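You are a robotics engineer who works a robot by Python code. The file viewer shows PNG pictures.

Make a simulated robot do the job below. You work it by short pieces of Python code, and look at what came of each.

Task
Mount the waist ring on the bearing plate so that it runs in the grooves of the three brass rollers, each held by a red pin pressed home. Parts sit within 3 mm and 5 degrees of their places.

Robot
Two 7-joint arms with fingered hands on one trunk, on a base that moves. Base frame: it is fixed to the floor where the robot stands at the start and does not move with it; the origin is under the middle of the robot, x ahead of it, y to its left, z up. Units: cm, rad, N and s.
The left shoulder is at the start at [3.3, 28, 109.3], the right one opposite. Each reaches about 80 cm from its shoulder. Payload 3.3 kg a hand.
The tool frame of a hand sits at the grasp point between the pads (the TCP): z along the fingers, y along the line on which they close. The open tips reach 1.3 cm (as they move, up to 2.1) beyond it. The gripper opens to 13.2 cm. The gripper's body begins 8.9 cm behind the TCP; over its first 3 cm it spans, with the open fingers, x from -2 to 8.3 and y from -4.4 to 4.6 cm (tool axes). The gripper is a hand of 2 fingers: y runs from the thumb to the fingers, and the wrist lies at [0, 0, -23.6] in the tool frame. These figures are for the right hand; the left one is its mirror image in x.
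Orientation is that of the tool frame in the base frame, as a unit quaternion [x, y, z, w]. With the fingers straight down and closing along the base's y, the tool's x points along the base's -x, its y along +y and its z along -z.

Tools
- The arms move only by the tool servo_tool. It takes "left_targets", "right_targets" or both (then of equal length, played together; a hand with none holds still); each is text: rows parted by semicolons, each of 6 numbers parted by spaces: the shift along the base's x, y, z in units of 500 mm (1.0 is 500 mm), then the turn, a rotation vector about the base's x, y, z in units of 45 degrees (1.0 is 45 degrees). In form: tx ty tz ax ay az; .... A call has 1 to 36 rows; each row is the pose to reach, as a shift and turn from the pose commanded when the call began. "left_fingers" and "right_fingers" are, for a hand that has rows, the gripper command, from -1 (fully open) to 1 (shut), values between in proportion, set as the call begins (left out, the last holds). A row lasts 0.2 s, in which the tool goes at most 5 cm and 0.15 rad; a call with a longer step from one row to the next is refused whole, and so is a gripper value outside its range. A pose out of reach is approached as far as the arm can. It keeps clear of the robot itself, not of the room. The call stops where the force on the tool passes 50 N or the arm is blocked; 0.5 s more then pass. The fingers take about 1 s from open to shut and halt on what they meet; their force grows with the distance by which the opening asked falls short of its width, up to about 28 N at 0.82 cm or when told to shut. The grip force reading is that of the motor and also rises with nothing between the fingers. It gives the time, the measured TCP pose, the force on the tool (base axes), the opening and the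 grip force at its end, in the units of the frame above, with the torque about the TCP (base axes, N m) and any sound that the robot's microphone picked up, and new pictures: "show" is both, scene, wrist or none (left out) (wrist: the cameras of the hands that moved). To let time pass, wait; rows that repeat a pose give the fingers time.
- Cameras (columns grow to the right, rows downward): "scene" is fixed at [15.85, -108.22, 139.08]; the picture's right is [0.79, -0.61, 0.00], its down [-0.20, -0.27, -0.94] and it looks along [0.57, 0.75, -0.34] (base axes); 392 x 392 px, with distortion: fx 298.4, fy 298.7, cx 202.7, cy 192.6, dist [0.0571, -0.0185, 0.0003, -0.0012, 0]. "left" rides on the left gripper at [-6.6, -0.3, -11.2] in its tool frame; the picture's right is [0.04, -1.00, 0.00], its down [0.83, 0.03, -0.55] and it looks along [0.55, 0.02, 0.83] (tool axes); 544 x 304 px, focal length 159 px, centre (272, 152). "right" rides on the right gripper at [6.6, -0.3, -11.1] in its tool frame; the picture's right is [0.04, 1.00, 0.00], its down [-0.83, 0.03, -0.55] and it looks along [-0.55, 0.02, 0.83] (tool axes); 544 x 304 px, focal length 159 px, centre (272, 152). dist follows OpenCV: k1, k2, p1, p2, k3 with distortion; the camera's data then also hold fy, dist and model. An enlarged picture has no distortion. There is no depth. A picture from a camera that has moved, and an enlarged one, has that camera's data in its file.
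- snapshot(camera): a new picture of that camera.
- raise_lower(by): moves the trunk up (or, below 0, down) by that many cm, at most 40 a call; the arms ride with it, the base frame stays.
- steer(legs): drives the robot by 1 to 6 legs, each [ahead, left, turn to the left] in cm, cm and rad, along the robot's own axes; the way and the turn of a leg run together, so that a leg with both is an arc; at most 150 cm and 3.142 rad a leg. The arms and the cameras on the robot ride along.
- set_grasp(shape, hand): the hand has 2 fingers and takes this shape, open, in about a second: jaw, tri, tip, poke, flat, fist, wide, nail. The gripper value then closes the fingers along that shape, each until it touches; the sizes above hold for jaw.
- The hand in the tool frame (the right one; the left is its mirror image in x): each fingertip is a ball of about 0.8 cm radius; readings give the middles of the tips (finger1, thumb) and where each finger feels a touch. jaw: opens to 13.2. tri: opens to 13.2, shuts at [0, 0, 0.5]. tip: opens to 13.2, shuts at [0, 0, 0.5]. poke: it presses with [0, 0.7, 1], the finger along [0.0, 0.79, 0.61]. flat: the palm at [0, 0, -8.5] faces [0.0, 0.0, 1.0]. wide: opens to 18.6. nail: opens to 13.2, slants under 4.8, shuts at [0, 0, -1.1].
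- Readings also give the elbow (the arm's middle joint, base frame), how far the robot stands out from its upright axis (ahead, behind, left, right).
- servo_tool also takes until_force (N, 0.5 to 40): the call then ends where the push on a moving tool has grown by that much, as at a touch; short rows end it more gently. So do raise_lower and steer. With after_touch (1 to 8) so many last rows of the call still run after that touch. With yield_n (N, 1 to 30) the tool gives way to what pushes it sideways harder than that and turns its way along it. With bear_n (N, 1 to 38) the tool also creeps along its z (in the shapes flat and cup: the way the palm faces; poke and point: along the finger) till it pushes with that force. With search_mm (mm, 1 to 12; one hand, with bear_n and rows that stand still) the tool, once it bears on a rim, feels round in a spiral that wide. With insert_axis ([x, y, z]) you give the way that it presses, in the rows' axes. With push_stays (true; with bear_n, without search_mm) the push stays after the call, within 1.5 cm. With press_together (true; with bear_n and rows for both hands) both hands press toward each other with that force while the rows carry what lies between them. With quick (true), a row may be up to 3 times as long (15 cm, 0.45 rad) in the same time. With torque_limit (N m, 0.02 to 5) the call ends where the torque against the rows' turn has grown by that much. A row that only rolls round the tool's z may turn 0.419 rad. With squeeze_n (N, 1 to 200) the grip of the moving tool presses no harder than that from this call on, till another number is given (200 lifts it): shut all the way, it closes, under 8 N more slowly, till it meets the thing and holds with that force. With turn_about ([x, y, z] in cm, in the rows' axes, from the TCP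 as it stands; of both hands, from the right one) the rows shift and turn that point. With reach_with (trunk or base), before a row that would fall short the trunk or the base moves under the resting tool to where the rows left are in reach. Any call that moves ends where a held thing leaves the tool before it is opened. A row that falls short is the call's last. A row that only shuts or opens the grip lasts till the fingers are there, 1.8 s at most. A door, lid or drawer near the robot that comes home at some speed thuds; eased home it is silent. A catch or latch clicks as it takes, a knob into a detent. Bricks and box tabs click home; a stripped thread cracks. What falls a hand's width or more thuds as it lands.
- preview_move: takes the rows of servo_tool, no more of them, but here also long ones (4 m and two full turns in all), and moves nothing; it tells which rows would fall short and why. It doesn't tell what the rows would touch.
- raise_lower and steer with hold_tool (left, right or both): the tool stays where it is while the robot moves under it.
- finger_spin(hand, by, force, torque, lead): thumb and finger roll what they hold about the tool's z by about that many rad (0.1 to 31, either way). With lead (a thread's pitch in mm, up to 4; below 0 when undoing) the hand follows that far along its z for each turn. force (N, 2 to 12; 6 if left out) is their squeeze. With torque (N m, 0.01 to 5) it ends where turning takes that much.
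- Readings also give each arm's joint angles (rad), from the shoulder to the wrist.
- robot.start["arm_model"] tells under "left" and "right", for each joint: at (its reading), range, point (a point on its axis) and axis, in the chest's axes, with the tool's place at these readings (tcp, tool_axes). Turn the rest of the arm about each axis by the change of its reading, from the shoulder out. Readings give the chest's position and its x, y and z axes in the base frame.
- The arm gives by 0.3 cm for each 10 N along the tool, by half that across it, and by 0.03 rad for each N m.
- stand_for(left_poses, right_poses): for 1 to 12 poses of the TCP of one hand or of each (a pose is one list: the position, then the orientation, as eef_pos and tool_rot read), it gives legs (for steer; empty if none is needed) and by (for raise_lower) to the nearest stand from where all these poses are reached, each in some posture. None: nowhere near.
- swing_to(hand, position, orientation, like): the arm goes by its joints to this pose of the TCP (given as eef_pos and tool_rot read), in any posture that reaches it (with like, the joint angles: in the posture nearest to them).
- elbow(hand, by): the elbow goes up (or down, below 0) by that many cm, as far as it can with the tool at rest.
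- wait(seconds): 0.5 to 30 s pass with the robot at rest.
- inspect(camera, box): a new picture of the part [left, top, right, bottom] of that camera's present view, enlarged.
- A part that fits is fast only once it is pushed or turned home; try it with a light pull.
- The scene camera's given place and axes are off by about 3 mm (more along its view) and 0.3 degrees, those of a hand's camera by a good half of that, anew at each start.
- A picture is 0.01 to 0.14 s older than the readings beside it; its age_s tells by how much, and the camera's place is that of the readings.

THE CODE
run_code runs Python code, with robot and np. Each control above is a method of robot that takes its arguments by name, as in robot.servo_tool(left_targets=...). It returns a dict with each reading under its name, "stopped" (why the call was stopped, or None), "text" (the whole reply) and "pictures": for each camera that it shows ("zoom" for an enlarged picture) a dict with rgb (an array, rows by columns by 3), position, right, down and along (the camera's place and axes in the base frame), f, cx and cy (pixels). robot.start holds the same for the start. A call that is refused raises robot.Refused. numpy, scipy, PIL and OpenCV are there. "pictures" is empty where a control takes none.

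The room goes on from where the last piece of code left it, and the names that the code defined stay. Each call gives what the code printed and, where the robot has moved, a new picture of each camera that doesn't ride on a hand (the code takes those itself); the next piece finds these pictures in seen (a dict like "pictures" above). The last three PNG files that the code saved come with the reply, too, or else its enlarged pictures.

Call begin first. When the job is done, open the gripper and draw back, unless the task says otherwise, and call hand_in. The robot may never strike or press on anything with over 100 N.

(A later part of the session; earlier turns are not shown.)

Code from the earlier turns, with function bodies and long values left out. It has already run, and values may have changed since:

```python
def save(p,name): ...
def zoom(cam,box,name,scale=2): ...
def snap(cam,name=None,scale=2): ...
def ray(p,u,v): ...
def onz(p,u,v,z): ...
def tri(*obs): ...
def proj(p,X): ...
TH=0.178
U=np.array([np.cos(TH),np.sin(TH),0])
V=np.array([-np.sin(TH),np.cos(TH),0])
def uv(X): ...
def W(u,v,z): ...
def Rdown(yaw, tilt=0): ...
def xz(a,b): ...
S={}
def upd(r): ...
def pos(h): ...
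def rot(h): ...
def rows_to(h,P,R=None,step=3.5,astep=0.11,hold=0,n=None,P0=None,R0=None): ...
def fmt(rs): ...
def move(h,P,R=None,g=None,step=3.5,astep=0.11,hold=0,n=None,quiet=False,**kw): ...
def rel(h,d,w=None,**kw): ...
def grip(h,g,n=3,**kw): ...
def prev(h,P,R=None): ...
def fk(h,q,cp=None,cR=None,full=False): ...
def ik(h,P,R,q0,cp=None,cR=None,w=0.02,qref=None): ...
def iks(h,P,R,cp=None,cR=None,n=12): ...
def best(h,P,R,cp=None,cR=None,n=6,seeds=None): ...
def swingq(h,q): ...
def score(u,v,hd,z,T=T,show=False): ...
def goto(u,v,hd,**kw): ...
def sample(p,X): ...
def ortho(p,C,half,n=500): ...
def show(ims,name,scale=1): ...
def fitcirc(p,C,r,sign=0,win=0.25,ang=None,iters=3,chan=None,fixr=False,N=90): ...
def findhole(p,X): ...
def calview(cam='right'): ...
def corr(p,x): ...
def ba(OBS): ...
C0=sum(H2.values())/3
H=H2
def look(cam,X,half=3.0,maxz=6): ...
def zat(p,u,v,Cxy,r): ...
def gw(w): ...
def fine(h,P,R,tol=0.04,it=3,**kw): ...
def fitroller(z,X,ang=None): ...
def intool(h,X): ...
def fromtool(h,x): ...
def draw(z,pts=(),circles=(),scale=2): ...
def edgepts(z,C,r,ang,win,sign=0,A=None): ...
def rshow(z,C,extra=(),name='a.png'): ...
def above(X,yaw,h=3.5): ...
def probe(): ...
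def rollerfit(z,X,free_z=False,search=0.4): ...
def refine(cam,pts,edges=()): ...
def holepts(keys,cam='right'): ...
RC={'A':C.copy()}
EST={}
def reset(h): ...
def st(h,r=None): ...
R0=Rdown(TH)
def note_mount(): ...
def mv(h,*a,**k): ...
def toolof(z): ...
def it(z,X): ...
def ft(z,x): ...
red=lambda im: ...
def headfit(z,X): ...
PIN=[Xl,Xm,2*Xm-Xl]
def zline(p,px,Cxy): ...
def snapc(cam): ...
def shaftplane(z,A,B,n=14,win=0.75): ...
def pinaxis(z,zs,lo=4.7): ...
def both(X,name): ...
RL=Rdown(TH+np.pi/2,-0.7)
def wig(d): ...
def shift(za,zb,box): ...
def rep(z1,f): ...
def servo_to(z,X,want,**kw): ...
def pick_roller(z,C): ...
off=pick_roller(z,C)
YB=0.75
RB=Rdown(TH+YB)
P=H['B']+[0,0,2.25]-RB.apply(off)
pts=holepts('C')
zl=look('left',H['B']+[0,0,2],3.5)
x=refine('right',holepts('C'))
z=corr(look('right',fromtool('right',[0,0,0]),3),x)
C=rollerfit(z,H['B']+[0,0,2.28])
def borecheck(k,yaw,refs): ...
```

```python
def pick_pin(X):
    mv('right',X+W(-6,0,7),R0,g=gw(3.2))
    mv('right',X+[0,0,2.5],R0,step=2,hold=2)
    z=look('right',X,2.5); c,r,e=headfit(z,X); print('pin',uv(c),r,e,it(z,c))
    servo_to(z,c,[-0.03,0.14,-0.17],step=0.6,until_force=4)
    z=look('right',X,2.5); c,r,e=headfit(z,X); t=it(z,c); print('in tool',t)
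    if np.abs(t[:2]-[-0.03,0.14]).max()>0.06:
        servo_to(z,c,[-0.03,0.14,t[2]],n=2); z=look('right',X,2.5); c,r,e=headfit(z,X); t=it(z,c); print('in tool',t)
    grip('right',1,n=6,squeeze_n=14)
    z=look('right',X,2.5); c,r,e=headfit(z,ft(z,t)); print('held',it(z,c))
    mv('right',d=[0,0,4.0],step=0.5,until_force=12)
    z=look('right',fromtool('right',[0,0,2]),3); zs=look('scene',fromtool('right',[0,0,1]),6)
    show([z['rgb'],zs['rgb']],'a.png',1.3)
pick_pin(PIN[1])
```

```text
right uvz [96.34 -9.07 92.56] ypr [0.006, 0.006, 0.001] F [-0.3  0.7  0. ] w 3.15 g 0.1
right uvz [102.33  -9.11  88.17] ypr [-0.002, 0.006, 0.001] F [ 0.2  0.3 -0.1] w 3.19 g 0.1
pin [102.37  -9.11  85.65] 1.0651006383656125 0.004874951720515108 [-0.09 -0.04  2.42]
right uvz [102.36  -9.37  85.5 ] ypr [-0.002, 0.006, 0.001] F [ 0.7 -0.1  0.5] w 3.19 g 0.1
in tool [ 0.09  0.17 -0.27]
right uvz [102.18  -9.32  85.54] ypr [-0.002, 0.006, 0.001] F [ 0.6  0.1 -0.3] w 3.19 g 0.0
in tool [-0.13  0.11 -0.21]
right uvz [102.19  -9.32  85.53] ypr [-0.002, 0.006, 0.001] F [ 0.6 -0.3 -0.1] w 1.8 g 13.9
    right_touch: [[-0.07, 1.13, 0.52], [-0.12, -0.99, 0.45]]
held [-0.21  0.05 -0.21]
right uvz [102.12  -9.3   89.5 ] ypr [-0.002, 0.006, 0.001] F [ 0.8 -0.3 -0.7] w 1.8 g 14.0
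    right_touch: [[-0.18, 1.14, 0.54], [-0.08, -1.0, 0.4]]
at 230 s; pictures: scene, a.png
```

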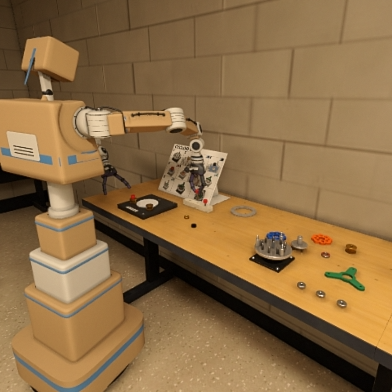

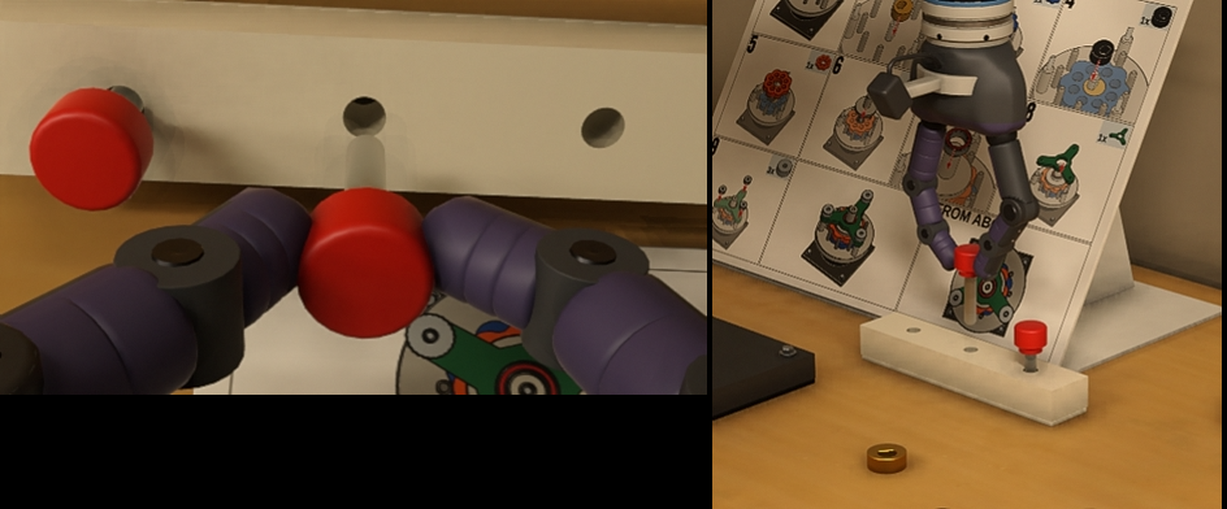

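```python
mv('right',d=[-4,1,3])
mv('left',W(87,29,86),RL,step=2)
mv('right',np.r_[RC['B'][:2]-W(0.15,0.05,0)[:2],90.6],R0,hold=2)
z=look('right',RC['B']+[0,0,1],2.5); show(z,'a.png',2)
zl=look('left',RC['B']+[0,0,2],3); show(zl['rgb'][::-1,::-1],'b.png',2)
```

```text
right uvz [98.15 -8.13 92.52] ypr [-0.002, 0.006, -0.001] F [-0.6 -0.5  0.6] w 1.8 g 14.0
    right_touch: [[-0.06, 1.1, 0.55], [-0.15, -0.97, 0.38]]
left uvz [87.2  28.92 85.9 ] ypr [1.568, 0.698, 0.0] F [ 0.1 -0.   0.4] w 13.17 g 0.0
    right_touch: [[-0.08, 1.1, 0.44], [-0.05, -0.94, 0.41]]
right uvz [80.45  3.16 90.62] ypr [-0.002, 0.008, -0.001] F [ 0.4 -0.2 -0.4] w 1.8 g 13.6
    right_touch: [[-0.08, 1.12, 0.48], [-0.04, -1.0, 0.35]]
at 236 s; pictures: scene, a.png, b.png
```

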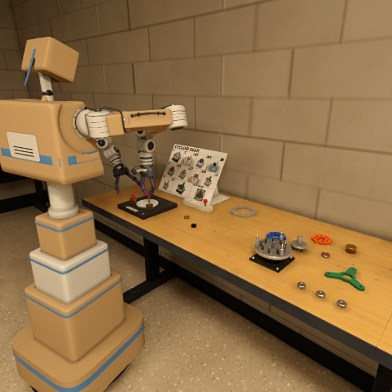

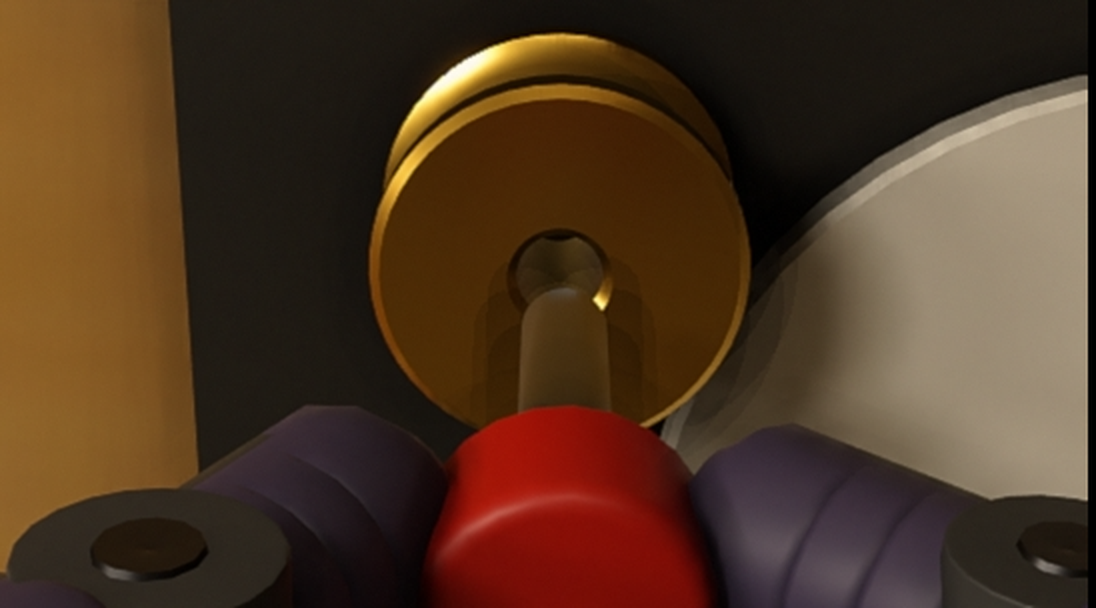

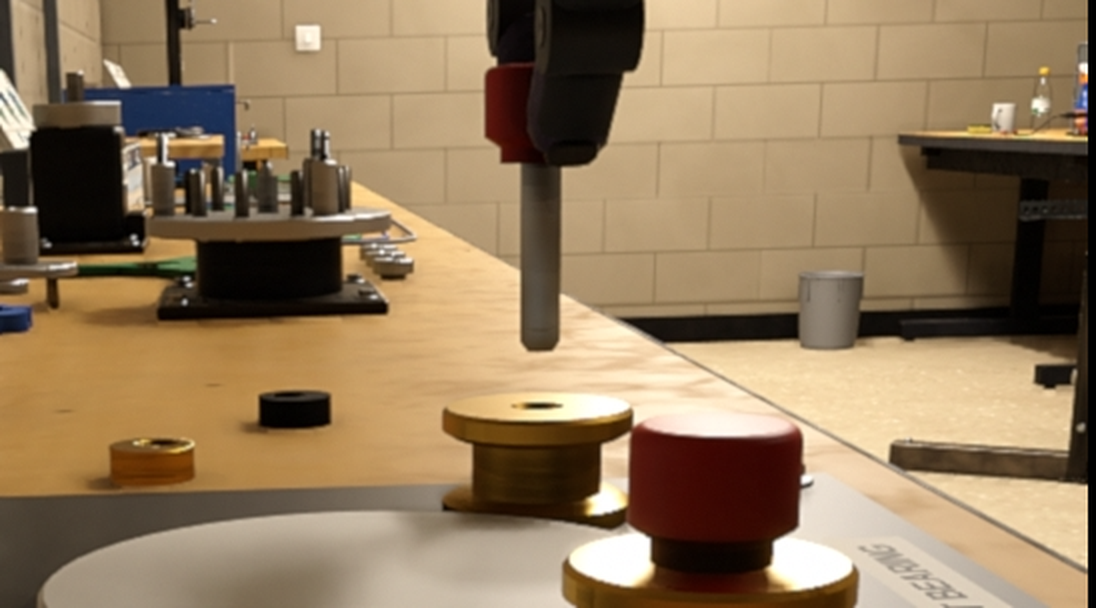

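```python
mv('right',d=[0.02,-0.03,-0.8],step=0.4,filt=False,quiet=True)
r=mv('right',d=[0,0,-1.4],step=0.12,filt=False,until_force=3)
if not r['stopped']:
    mv('right',d=[-0.14,0.08,0],n=3,filt=False,hold=2)
    x=refine('right',holepts('C')); z=corr(look('right',RC['B'],2.8),x); C=rollerfit(z,RC['B']); print('roller err',uv(C-H['B']))
    r=mv('right',d=[0,0,-1.2],step=0.08,filt=False,until_force=8)
r=upd(robot.wait(seconds=0.5)); st('right',r)
x=refine('right',holepts('C')); z=corr(look('right',RC['B'],2.8),x); C=rollerfit(z,RC['B']); print('roller err',uv(C-H['B'])); rshow(z,C)
zl=look('left',RC['B']+[0,0,1],3); show(zl['rgb'][::-1,::-1],'b.png',2)
```

```text
right uvz [80.53  2.92 88.36] ypr [-0.006, 0.006, 0.001] F [-0.   0.5 -0.4] w 1.63 g 13.9
    right_touch: [[-0.17, 1.18, 0.48], [-0.08, -0.98, 0.39]]
right uvz [80.37  3.24 88.4 ] ypr [-0.004, 0.006, -0.001] F [-0.   0.4  0.4] w 1.61 g 13.8
    right_touch: [[-0.06, 1.18, 0.48], [-0.1, -1.0, 0.42]]
roller err [0.   0.02 2.28]
right uvz [80.49  3.13 87.48] ypr [-0.006, 0.006, -0.001] F [-0.5  1.   7.1] w 1.7 g 14.4
    right_touch: [[-0.08, 1.01, 0.5], [-0.04, -0.96, 0.36]]
right uvz [80.49  3.13 87.47] ypr [-0.006, 0.006, -0.001] F [-0.2  0.   6.7] w 1.7 g 13.8
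    right_touch: [[-0.09, 1.04, 0.55], [-0.06, -0.98, 0.42]]
roller err [0.02 0.03 2.28]
at 245 s; pictures: scene, a.png, b.png
```

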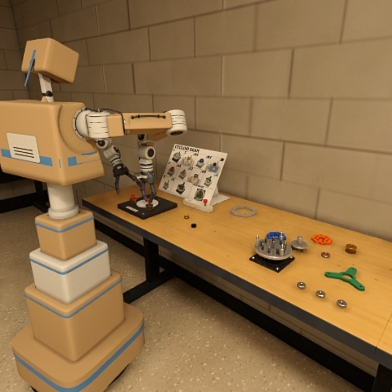

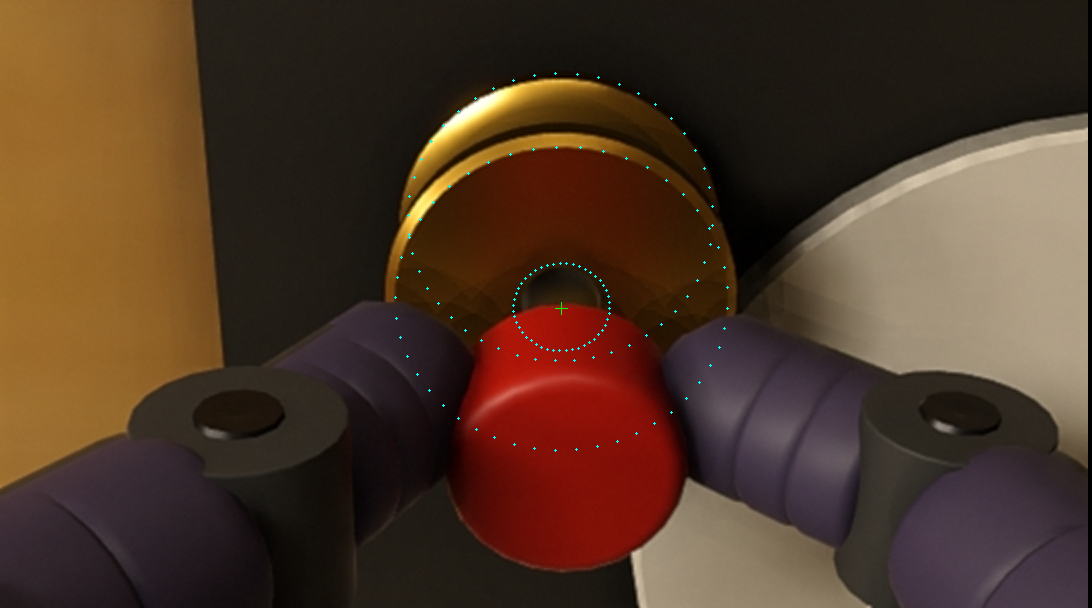

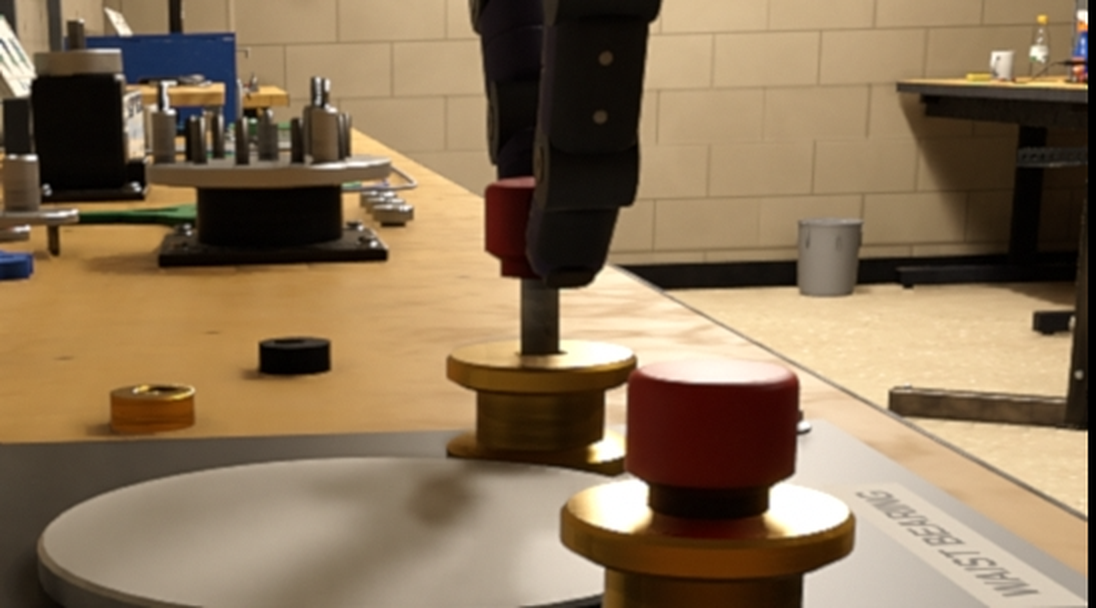

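```python
def press(k):
    mv('right',d=[0,0,0.2],n=2,filt=False,quiet=True)
    grip('right',gw(3.2),n=5)
    z=look('right',H[k]+[0,0,5],2.8); c,r,e=headfit(z,H[k]+[0,0,5.55]); t=it(z,c); print('head in tool',t,r,e)
    mv('right',d=[0,0,2.4],step=0.8,filt=False,quiet=True)
    grip('right',1,n=6,squeeze_n=25)
    mv('right',EST['right'][0]+EST['right'][1].apply([t[0]+0.03,t[1],0]),n=2,filt=False,quiet=True)
    r=mv('right',d=[0,0,-1.6],step=0.1,until_force=3,filt=False)
    return r
press('B')
zl=look('left',RC['B']+[0,0,1.5],3); show(zl['rgb'][::-1,::-1],'a.png',2)
z=look('right',H['B']+[0,0,5],2.8); show(z,'b.png',2)
```

```text
right uvz [80.54  3.14 87.44] ypr [-0.002, 0.004, -0.002] F [-0.  -0.7 -0.5] w 3.38 g 0.1
head in tool [-0.22  0.06 -0.23] 1.1035847580248965 0.006600220010814839
right uvz [80.48  3.07 89.72] ypr [-0.002, 0.004, -0.002] F [ 0.7  0.2 -0.2] w 0.01 g 25.2
right uvz [80.49  3.24 89.16] ypr [-0.002, 0.004, -0.002] F [-0.4 -1.2 -0.2] w 0.01 g 25.2
    stopped in row 8 (right hand): the force on the tool changed by as much as was asked; the commanded pose now lies on the row's line, as far along as the tool got
at 253 s; pictures: scene, a.png, b.png
```

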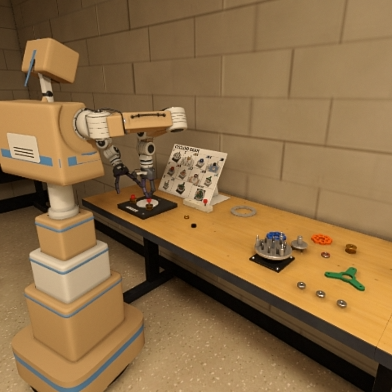

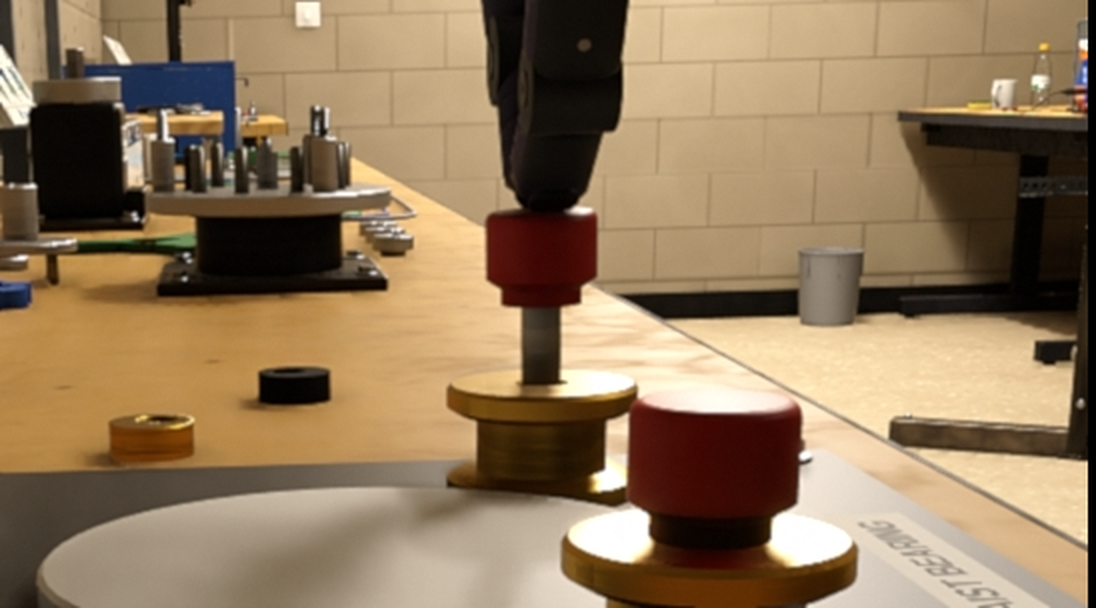

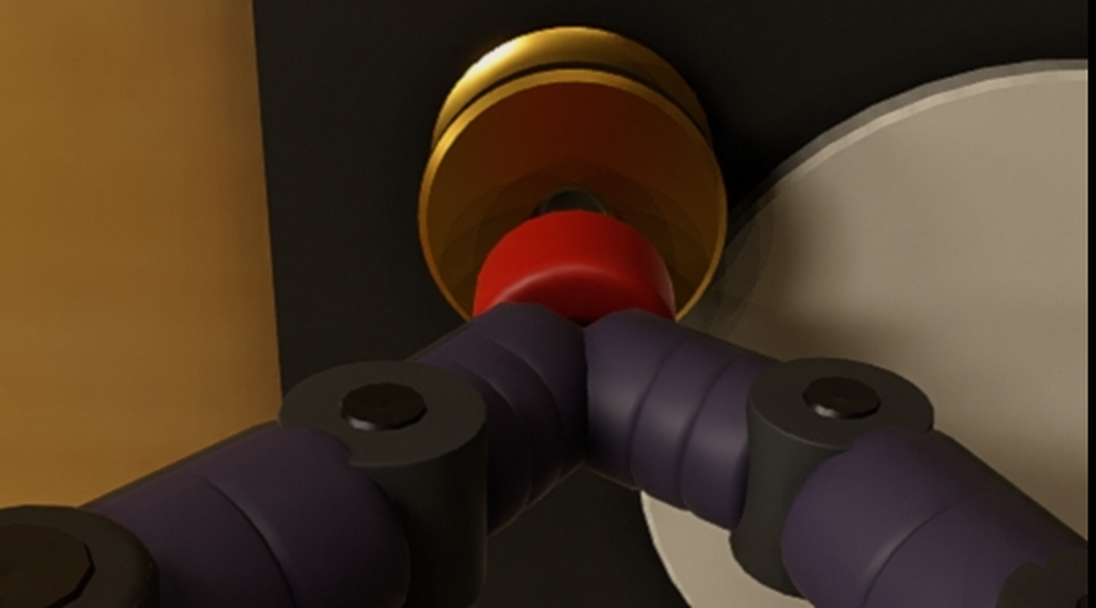

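```python
r=mv('right',d=[0,0,-2.3],step=0.07,until_force=24,filt=False)
r=upd(robot.wait(seconds=0.5)); st('right',r)
zl=look('left',RC['B']+[0,0,1],3); show(zl['rgb'][::-1,::-1],'a.png',2)
```

```text
right uvz [80.55  3.3  87.54] ypr [-0.002, 0.008, -0.003] F [-2.6 -2.3 22.9] w 0.01 g 24.8
    heard: snap
right uvz [80.54  3.29 87.54] ypr [0.0, 0.0, -0.004] F [-2.8 -3.3 23.8] w 0.01 g 25.0
at 261 s; pictures: scene, a.png
```

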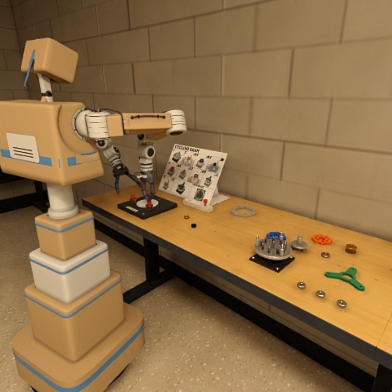

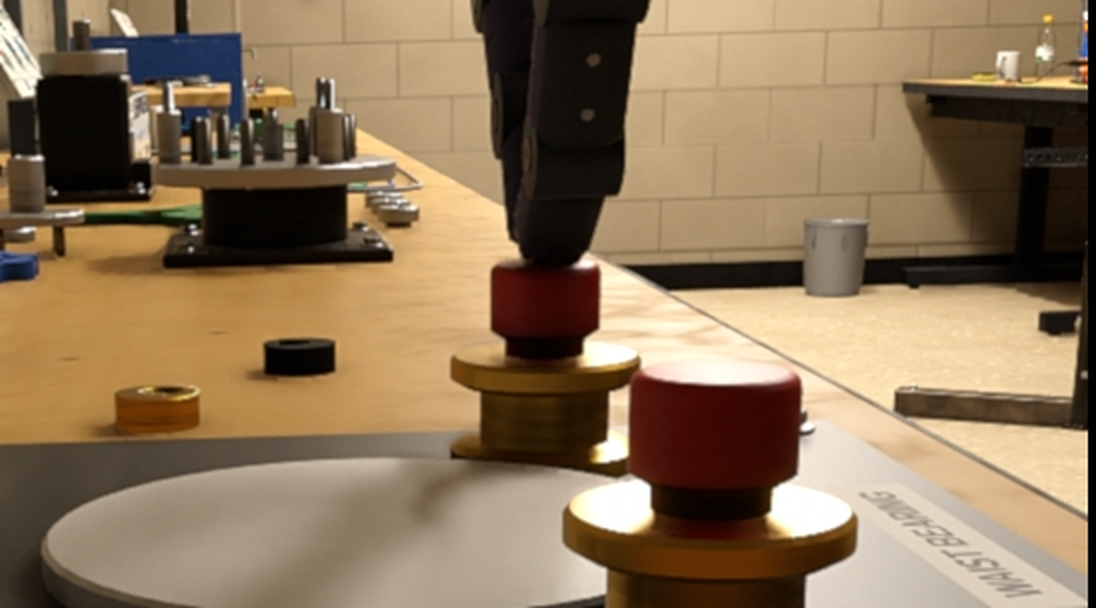

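```python
mv('right',d=[0,0,3],step=1)
mv('right',W(86,-8,98),R0)
mv('left',W(82,38,96),RL,step=2.5)
mv('left',W(70,52,108),Rdown(TH+1.0,-0.2))
res=[]
for u in (49,):
  for dv in (18,26):
    for hd in (0.25,0.4):
      for z in (114,119):
        res.append((round(score(u,-30.5+dv,hd,z,T=[W(113.4,-30.5,81.3),W(113.4,-30.5,88)]),2),u,dv,hd,z))
print(sorted(res)[::-1])
score(49,-4.5,0.4,116,T=[W(113.4,-30.5,81.3),W(113.4,-30.5,88),W(100,-30,90)],show=True)
print(S['stands out'])
```

```text
right uvz [80.62  3.32 89.99] ypr [-0.002, 0.0, 0.0] F [ 0.1  0.5 -0.1] w 0.01 g 25.3
right uvz [86.09 -8.13 98.  ] ypr [-0.002, 0.002, 0.002] F [ 1.3  0.1 -0.4] w 0.01 g 24.8
left uvz [82.08 38.01 95.91] ypr [1.569, 0.7, -0.0] F [-0.2 -0.3 -0.5] w 13.17 g 0.0
left uvz [ 70.03  51.96 108.05] ypr [1.0, 0.2, -0.004] F [-1.1  0.2  0.5] w 13.17 g 0.0
[(np.float64(0.01), 49, 26, 0.4, 119), (np.float64(-0.12), 49, 26, 0.4, 114), (np.float64(-0.24), 49, 18, 0.4, 119), (np.float64(-0.3), 49, 18, 0.4, 114), (np.float64(-2.6), 49, 26, 0.25, 114), (np.float64(-2.64), 49, 26, 0.25, 119), (np.float64(-2.93), 49, 18, 0.25, 114), (np.float64(-3.14), 49, 18, 0.25, 119)]
[113.4 -30.5  81.3] [ 1.61  0.47 -2.52  0.52 -1.03  0.8   0.66] 0.0
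[113.4 -30.5  88. ] [ 1.78  0.47 -2.57  0.57 -1.17  0.85  0.59] 0.0
[100. -30.  90.] [ 2.16  0.97 -2.29  1.74 -1.31  0.28  1.09] 0.0
[36.5, 30.6, 52.9, 59.9]
at 267 s; pictures: scene
```

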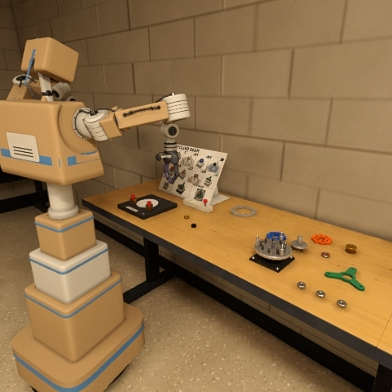

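```python
TR=[W(113.4,-30.5,81.3),W(113.4,-30.5,88)]
for u,v,hd,z in [(49,-8,0.6,122),(49,-2,0.6,122),(49,-8,0.7,124),(48,-10,0.8,124),(49,-14,0.6,122)]:
    print(u,v,hd,z); print(score(u,v,hd,z,T=TR,show=True))
zs=look('scene',W(58,15,76),22); show(zs,'a.png',2)
```

```text
49 -8 0.6 122
[113.4 -30.5  81.3] [ 1.46  0.9  -1.96  0.87 -1.16  0.24  0.64] 0.0
[113.4 -30.5  88. ] [ 1.73  0.95 -2.13  1.03 -1.24  0.3   0.7 ] 0.0
0.22172898568928626
49 -2 0.6 122
[113.4 -30.5  81.3] [ 1.43  1.   -1.94  0.82 -1.16  0.27  0.48] 0.0
[113.4 -30.5  88. ] [ 1.73  1.06 -2.12  0.97 -1.27  0.29  0.53] 0.0
0.19637446200445902
49 -8 0.7 124
[113.4 -30.5  81.3] [ 1.34  1.11 -1.82  1.02 -1.13  0.15  0.65] 0.0
[113.4 -30.5  88. ] [ 1.67  1.18 -2.02  1.17 -1.25  0.17  0.71] 0.0
0.21232253622227357
48 -10 0.8 124
[113.4 -30.5  81.3] [ 1.27  1.24 -1.75  1.1  -1.12  0.12  0.69] 0.0
[113.4 -30.5  88. ] [ 1.64  1.32 -1.95  1.23 -1.29  0.12  0.72] 0.0
0.17679816311917396
49 -14 0.6 122
[113.4 -30.5  81.3] [ 1.47  0.76 -1.99  0.84 -1.15  0.26  0.75] 0.0
[113.4 -30.5  88. ] [ 1.72  0.81 -2.14  1.02 -1.22  0.33  0.84] 0.0
0.24532009389866838
at 267 s; pictures: a.png
```

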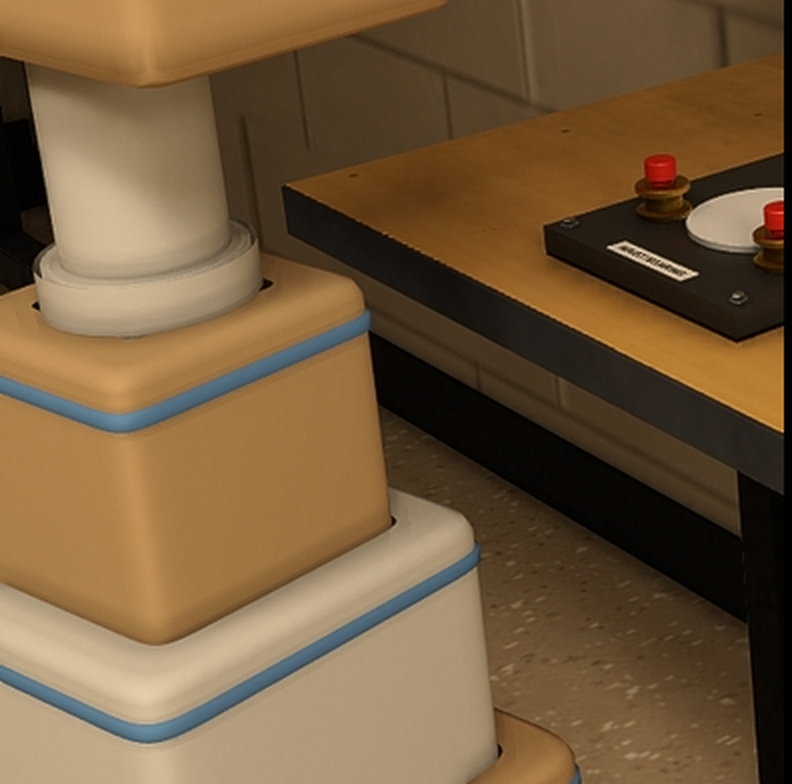

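```python
mv('right',W(78,-14,100),Rdown(TH-0.2),quiet=True)
goto(48.5,-8,0.6); reset('right'); reset('left'); st('right')
r=upd(robot.set_grasp(shape='wide',hand='right')); print(S['right_width'],S['right_fingertips'])
RG=W(113.3,-30.6,80.95)
mv('right',W(100,-30.6,93),R0)
for g in (-0.6,-0.4):
    grip('right',g,n=4,squeeze_n=200); print(S['right_fingertips'])
mv('right',W(111,-30.6,89),R0,g=-0.7,hold=3); print(S['right_joint angles'],S['right_fingertips'])
snap('right','a.png')
z=look('right',RG,7); show(z,'b.png',2)
```

```text
right uvz [ 79.18 -13.11  99.58] ypr [-0.172, 0.002, 0.0] F [-0.4 -0.   0.2] w 0.01 g 25.2
    right hand out of reach, approached as far as the arm can: row 3 (row 3: joint 3, 5 at its end (1 is at the shoulder); short by 1.5 cm and 0.035 rad)
base [48.21 -8.33  0.  ] 0.592 None
right uvz [ 91.6  -30.25  99.56] ypr [0.223, 0.002, -0.002] F [-0.3  0.1  0. ] w 0.01 g 25.2
14.43 [[-0.02, 9.51, -0.7], [0.03, -9.3, -0.75]]
right uvz [ 99.88 -30.56  93.  ] ypr [0.0, 0.0, -0.004] F [ 1.  -0.9 -0.4] w 18.6 g 0.0
right uvz [ 99.88 -30.56  92.99] ypr [0.0, 0.0, -0.004] F [-0.5 -0.3 -0.2] w 14.46 g 0.2
[[-0.11, 8.24, 0.1], [0.06, -8.39, 0.01]]
right uvz [ 99.88 -30.55  92.99] ypr [0.0, 0.0, -0.004] F [-0.5 -1.3  0.6] w 12.97 g 0.0
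[[-0.03, 7.22, 0.73], [0.04, -7.27, 0.5]]
right uvz [111.14 -30.66  89.05] ypr [0.0, 0.0, -0.002] F [-0.5  0.3  0.7] w 15.67 g 0.1
[1.738, 1.012, -2.168, 1.218, -1.154, 0.232, 0.824] [[-0.01, 8.79, -0.27], [0.0, -8.81, -0.38]]
at 283 s; pictures: scene, a.png, b.png
```

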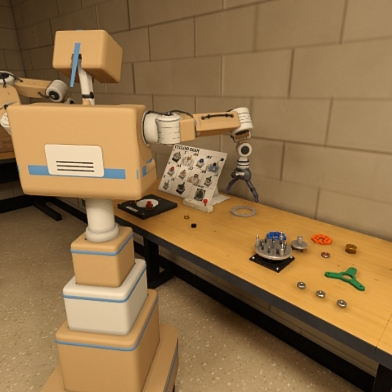

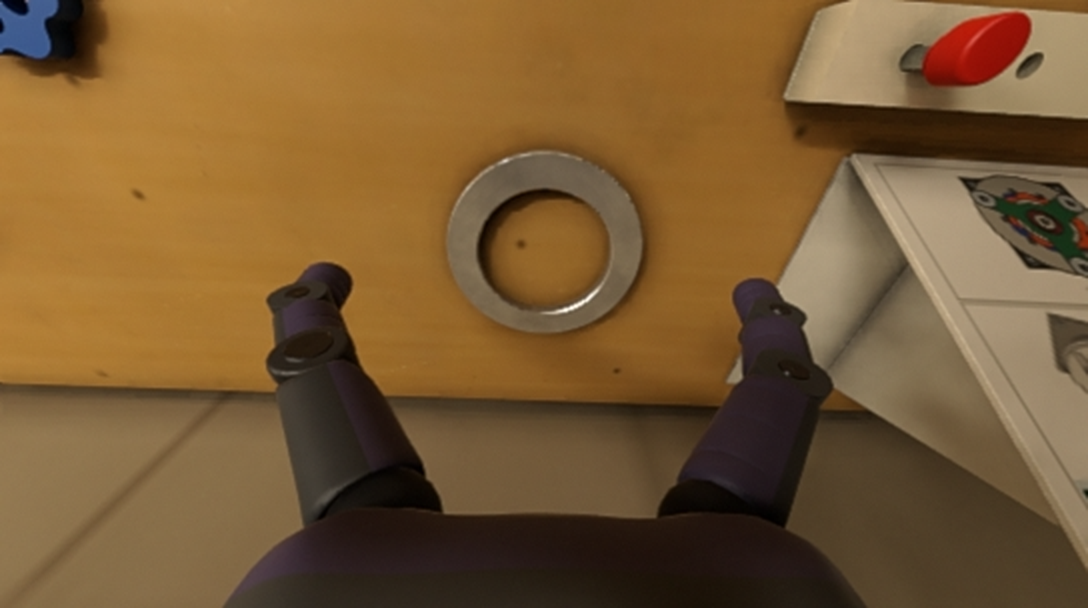

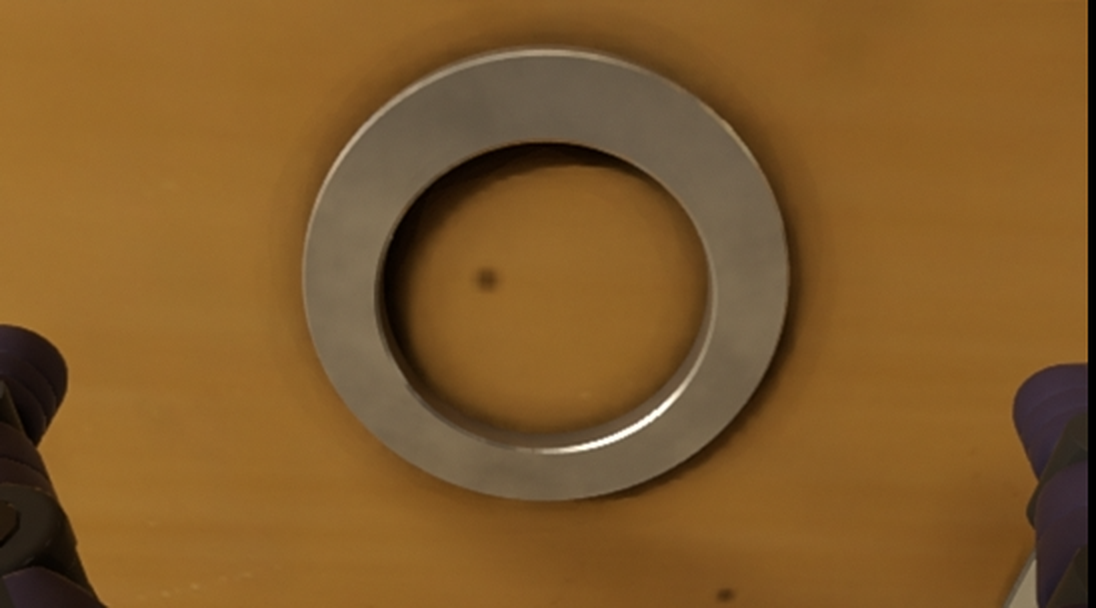

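```python
sat=lambda im: (im[...,2]/(im[...,0]+5))*200
def ringfit(z,X,ang=None,inner=True):
    d=(np.array(z['position'])-X); a0=np.degrees(np.arctan2(d@V,d@U))+180
    return fitcirc(z,X,6.5,0,0.6,ang=a0+np.linspace(-110,110,90) if ang is None else ang,chan=sat,iters=4)
for zz in (80.85,80.95,81.05):
    c,r,e,_=ringfit(z,np.r_[RG[:2],zz]); print(uv(c),r,e)
    c2,r,e,_=fitcirc(z,c,4.5,0,0.3,ang=np.linspace(80,280,60),chan=sat); print('  inner',uv(c2),r,e)
RG,r,e,_=ringfit(z,np.r_[RG[:2],80.93])
mv('right',RG+W(-5.5,0,2.5),R0,g=-0.385,step=1.5,hold=4); print(S['right_fingertips'])
r=mv('right',d=[0,0,-2.2],step=0.08,until_force=2.5,filt=False); print(S['right_fingertips'])
zt=look('scene',fromtool('right',[0,0,0]),10); show(zt,'a.png',2)
```

```text
[113.5  -30.63  80.85] 6.496382714908821 0.010233750106331652
  inner [113.51 -30.62  80.85] 4.444840814156484 0.009916282877053373
[113.45 -30.63  80.95] 6.462462491256835 0.010545746163872494
  inner [113.46 -30.63  80.95] 4.423338323654807 0.010807634962221702
[113.41 -30.63  81.05] 6.429048618175872 0.010664196816989602
  inner [113.42 -30.63  81.05] 4.398964579742791 0.011809485559899802
right uvz [108.05 -30.7   83.44] ypr [0.0, 0.0, 0.0] F [-0.3  0.2 -0.8] w 12.95 g 0.1
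[[-0.01, 7.31, 0.52], [-0.01, -7.32, 0.52]]
right uvz [107.92 -30.82  81.27] ypr [0.0, 0.0, 0.0] F [-0.1 -0.2  1. ] w 12.95 g 0.0
    right_touch: [[0.02, 7.32, 1.26], [-0.08, -7.26, 1.24]]
[[-0.01, 7.31, 0.52], [-0.01, -7.32, 0.52]]
at 291 s; pictures: scene, a.png
```

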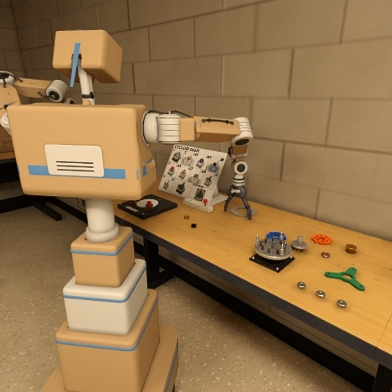

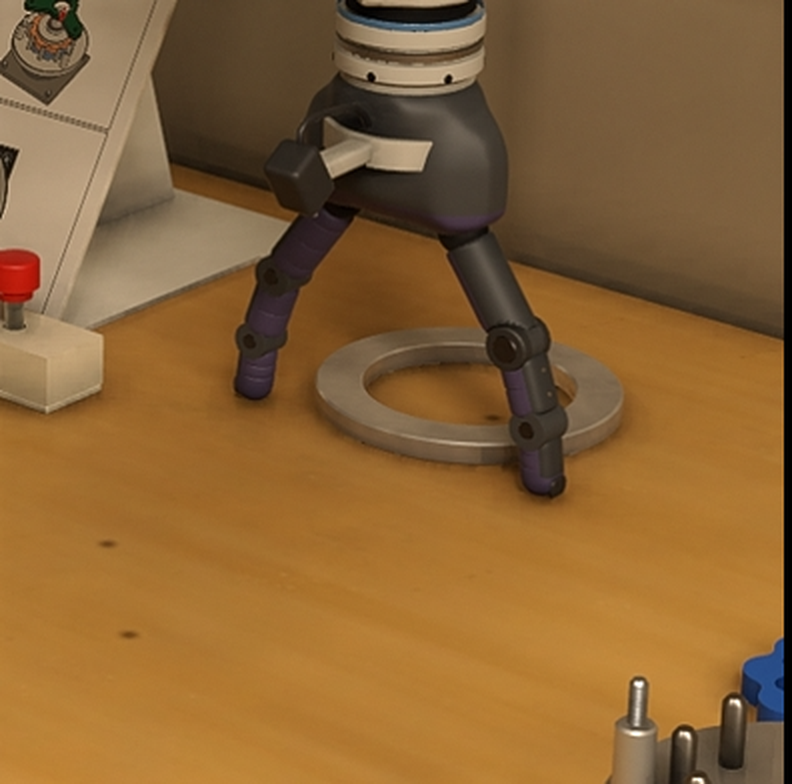

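```python
zt=EST['right'][0][2]; print(zt)
mv('right',d=[0,0,1.8],g=-0.6,step=1,filt=False)
RG=W(113.5,-30.63,80.85)
mv('right',np.r_[RG[:2],zt+1.8],R0,step=1.5,hold=2)
z=look('right',RG,7.5); c,r,e,_=ringfit(z,RG); print(uv(c),r,e,it(z,c))
t=it(z,c); mv('right',d=[-t[0],t[1]-0.03,0],n=2,filt=False,quiet=True)
mv('right',np.r_[EST['right'][0][:2],81.32],step=0.3,until_force=3,filt=False)
z=look('right',RG,7.5); c,r,e,_=ringfit(z,RG); print(uv(c),r,e,it(z,c)); show(z,'a.png',2); print(S['right_fingertips'],S['right_joint angles'])
```

```text
81.2325
right uvz [107.95 -30.76  83.07] ypr [-0.002, 0.0, 0.0] F [-0.3  0.8  0.8] w 14.83 g 0.1
right uvz [113.51 -30.64  83.  ] ypr [0.0, 0.0, 0.0] F [ 0.7  1.1 -0.2] w 14.84 g 0.1
[113.51 -30.54  80.85] 6.464273709761039 0.013744148620236096 [0.02 0.03 2.14]
right uvz [113.49 -30.75  81.23] ypr [0.0, 0.0, 0.0] F [-0.1 -0.1 -0.9] w 14.84 g 0.0
[113.52 -30.55  80.85] 6.512127572117887 0.013892291343916785 [-0.01  0.05  0.55]
[[0.07, 8.33, 0.0], [-0.02, -8.31, -0.03]] [1.447, 0.824, -2.168, 0.819, -0.96, 0.377, 0.74]
at 296 s; pictures: scene, a.png
```

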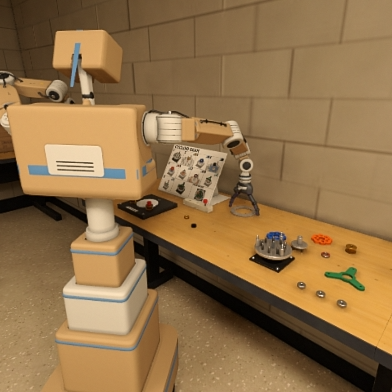

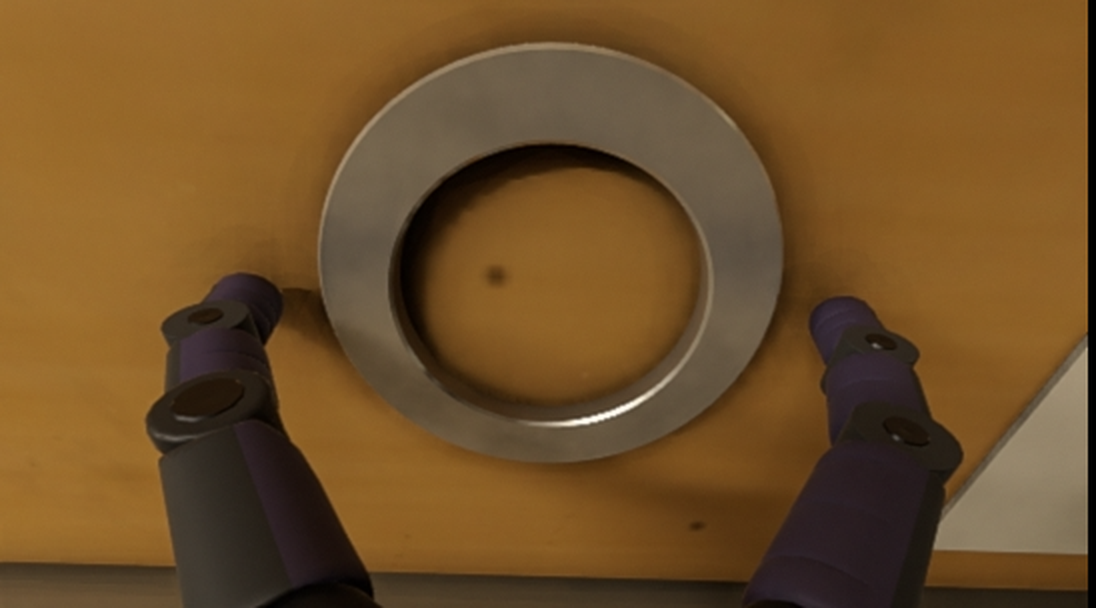

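```python
grip('right',-0.44,n=3); print(S['right_fingertips'])
grip('right',0.2,n=6,squeeze_n=16); print(S['right_fingertips'])
z=look('right',RG,7.5); c,r,e,_=ringfit(z,RG,ang=np.linspace(-70,70,60)); print(uv(c),r,e,it(z,c))
mv('right',d=[0,0,1.2],step=0.25,hold=3,filt=False); print(S['right_fingertips'],S['right_moment'])
z=look('right',RG,7.5); show(z,'a.png',2)
zt=look('scene',fromtool('right',[0,0,0]),10); show(zt,'b.png',2)
```

```text
right uvz [113.45 -30.75  81.29] ypr [0.0, 0.0, 0.0] F [-0.3  0.8  0. ] w 13.27 g 0.1
[[-0.03, 7.36, 0.53], [-0.01, -7.5, 0.47]]
right uvz [113.46 -30.75  81.33] ypr [0.0, 0.0, 0.0] F [0.1 0.7 0.5] w 12.35 g 15.6
    right_touch: [[-0.04, 6.57, 0.54], [0.05, -6.5, 0.51]]
[[-0.08, 6.99, 0.48], [-0.01, -7.0, 0.5]]
[113.53 -30.59  80.85] 6.524685242672065 0.015603351906895657 [-0.03  0.07  0.51]
right uvz [113.41 -30.8   82.52] ypr [-0.002, 0.0, 0.0] F [ 0.1 -0.1 -1.6] w 12.33 g 15.9
    right_touch: [[0.04, 6.53, 0.51], [-0.01, -6.53, 0.46]]
[[-0.08, 6.99, 0.48], [-0.01, -7.0, 0.5]] [0.0, 0.0, 0.0]
at 302 s; pictures: scene, a.png, b.png
```

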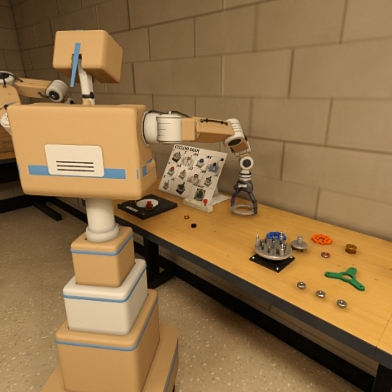

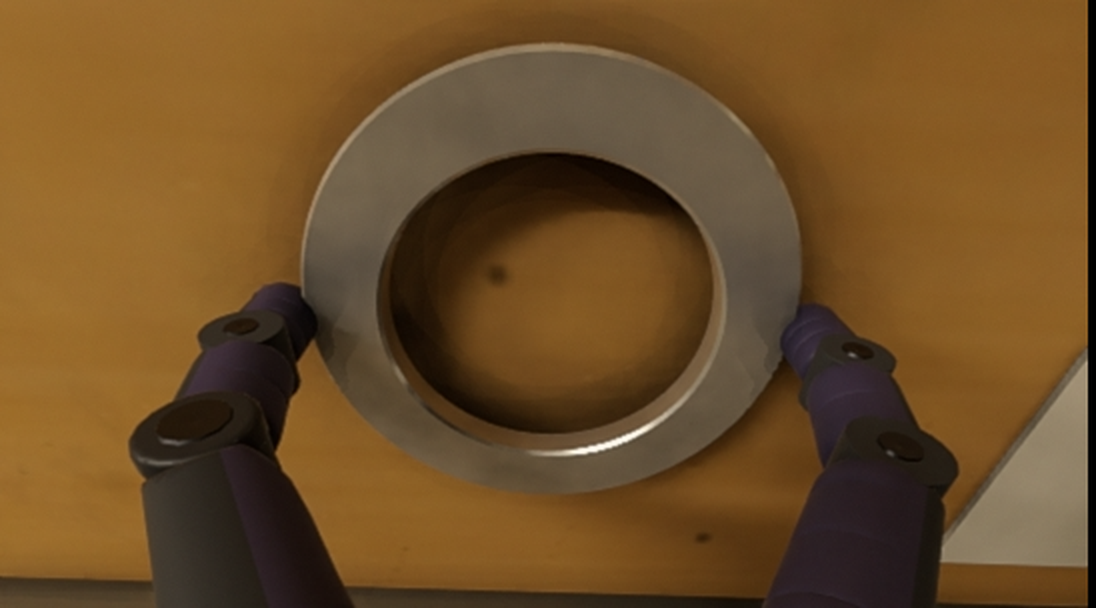

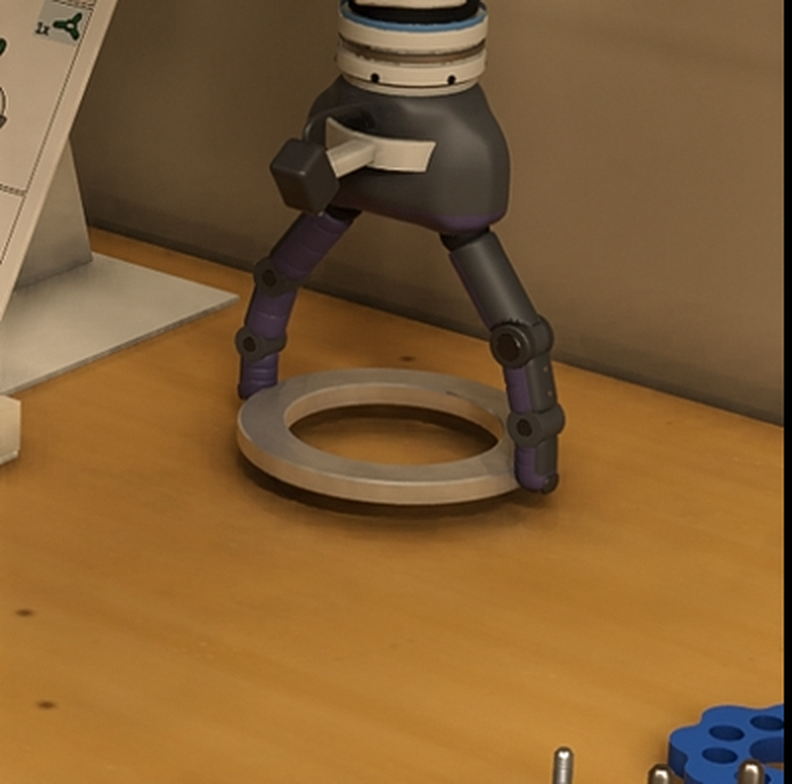

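```python
def ringheld(name='a.png'):
    z=look('right',fromtool('right',[0,0,0.5]),8); X=ft(z,[0,0.05,0.5])
    e1=toolof(z)[1].apply([-1,0,0]); a0=np.degrees(np.arctan2(e1@V,e1@U))
    c,r,e,_=fitcirc(z,X,4.45,0,0.35,ang=a0+np.linspace(100,260,60),iters=4); print('ring inner',it(z,c),round(r,2),round(e,3)); 
    if name: show(draw(z,[c],[(X,6.5),(X,4.45)]),name)
    return z,c
mv('right',d=[0,0,3],step=0.8)
mv('right',W(108,-30.6,91),R0,step=1.5)
mv('right',W(96,-29,91),Rdown(TH+0.2),step=2,astep=0.05)
ringheld(None)
goto(48,24,0.2); reset('right'); reset('left'); st('right')
ringheld()
```

```text
right uvz [113.54 -30.57  85.55] ypr [-0.002, 0.0, 0.0] F [-0.2 -0.2 -2.1] w 12.33 g 16.1
    right_touch: [[-0.06, 6.49, 0.56], [-0.01, -6.48, 0.46]]
right uvz [107.92 -30.71  91.05] ypr [-0.002, -0.002, -0.0] F [ 0.3 -0.2 -1.8] w 12.33 g 16.1
    right_touch: [[0.01, 6.53, 0.55], [-0.04, -6.5, 0.45]]
right uvz [ 96.03 -28.98  90.98] ypr [0.198, 0.006, 0.003] F [-0.6 -0.3 -1.2] w 12.33 g 16.0
    right_touch: [[-0.03, 6.48, 0.49], [0.05, -6.5, 0.52]]
ring inner [-0.04  0.06  0.5 ] 4.5 0.009
base [48.35 23.94  0.  ] 0.191 None
right uvz [ 83.88 -13.56  91.09] ypr [-0.198, 0.0, 0.002] F [-0.3  0.6 -1.9] w 12.33 g 15.8
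ring inner [-0.    0.05  0.5 ] 4.46 0.013
at 310 s; pictures: scene, a.png
```

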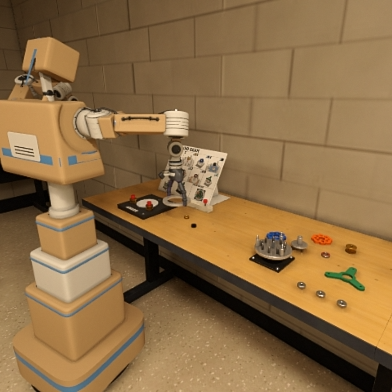

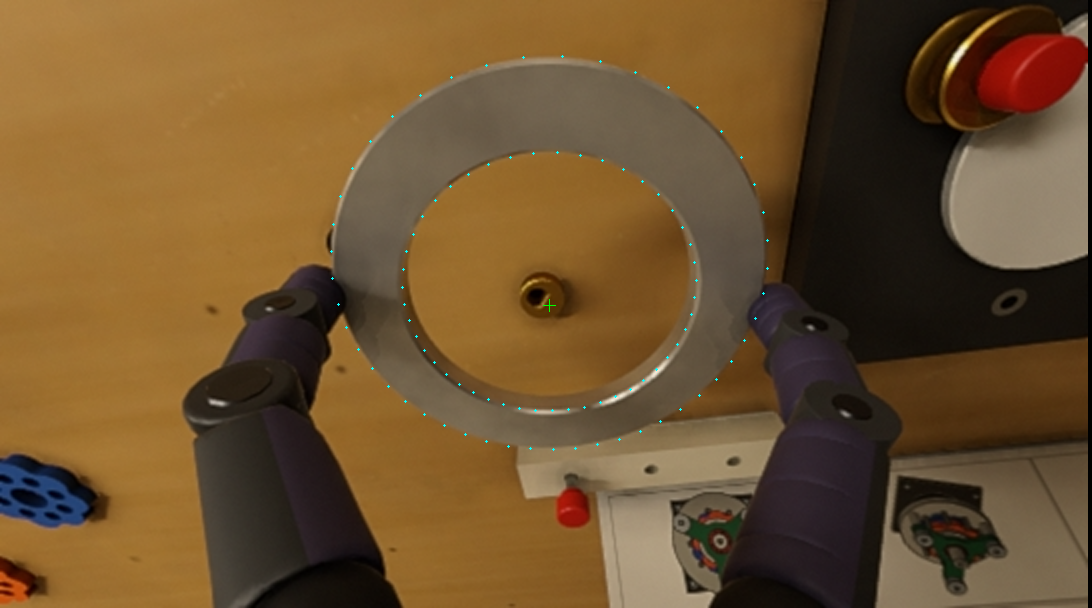

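```python
mv('right',np.r_[(C0+W(1.75,-0.05,0))[:2],90],R0,step=2,astep=0.05)
mv('left',W(80,45,100),Rdown(TH+1.3,-0.5),step=3,quiet=True)
mv('left',W(88,32,86),RL,step=2,hold=2)
mv('right',np.r_[(C0+W(1.75,-0.05,0))[:2],87],R0,step=1,hold=2)
x=refine('right',holepts('C')); print(x.round(4).tolist())
z,c=ringheld(); print('ring rel centre',uv(c-C0))
zl=look('left',C0+[0,0,2],5); show(zl['rgb'][::-1,::-1],'b.png',2)
```

```text
right uvz [86.22  9.99 90.07] ypr [-0.006, -0.006, 0.001] F [ 0.9  0.1 -1.8] w 12.33 g 15.6
    right_touch: [[0.0, 6.54, 0.52], [0.04, -6.51, 0.44]]
left uvz [88.04 31.97 85.94] ypr [1.57, 0.696, 0.003] F [-0.2 -0.1 -0.4] w 13.17 g 0.2
    right_touch: [[0.05, 6.49, 0.52], [-0.01, -6.46, 0.52]]
right uvz [86.31  9.99 86.98] ypr [-0.002, -0.002, -0.0] F [ 0.6 -0.7 -0.6] w 12.33 g 16.0
    right_touch: [[-0.03, 6.48, 0.46], [0.01, -6.5, 0.48]]
[0.124, -0.0442, 0.0039, 0.0004, 0.0006, -0.0]
ring inner [-0.03  0.03  0.5 ] 4.47 0.01
ring rel centre [ 1.78 -0.18  4.33]
at 321 s; pictures: scene, a.png, b.png
```

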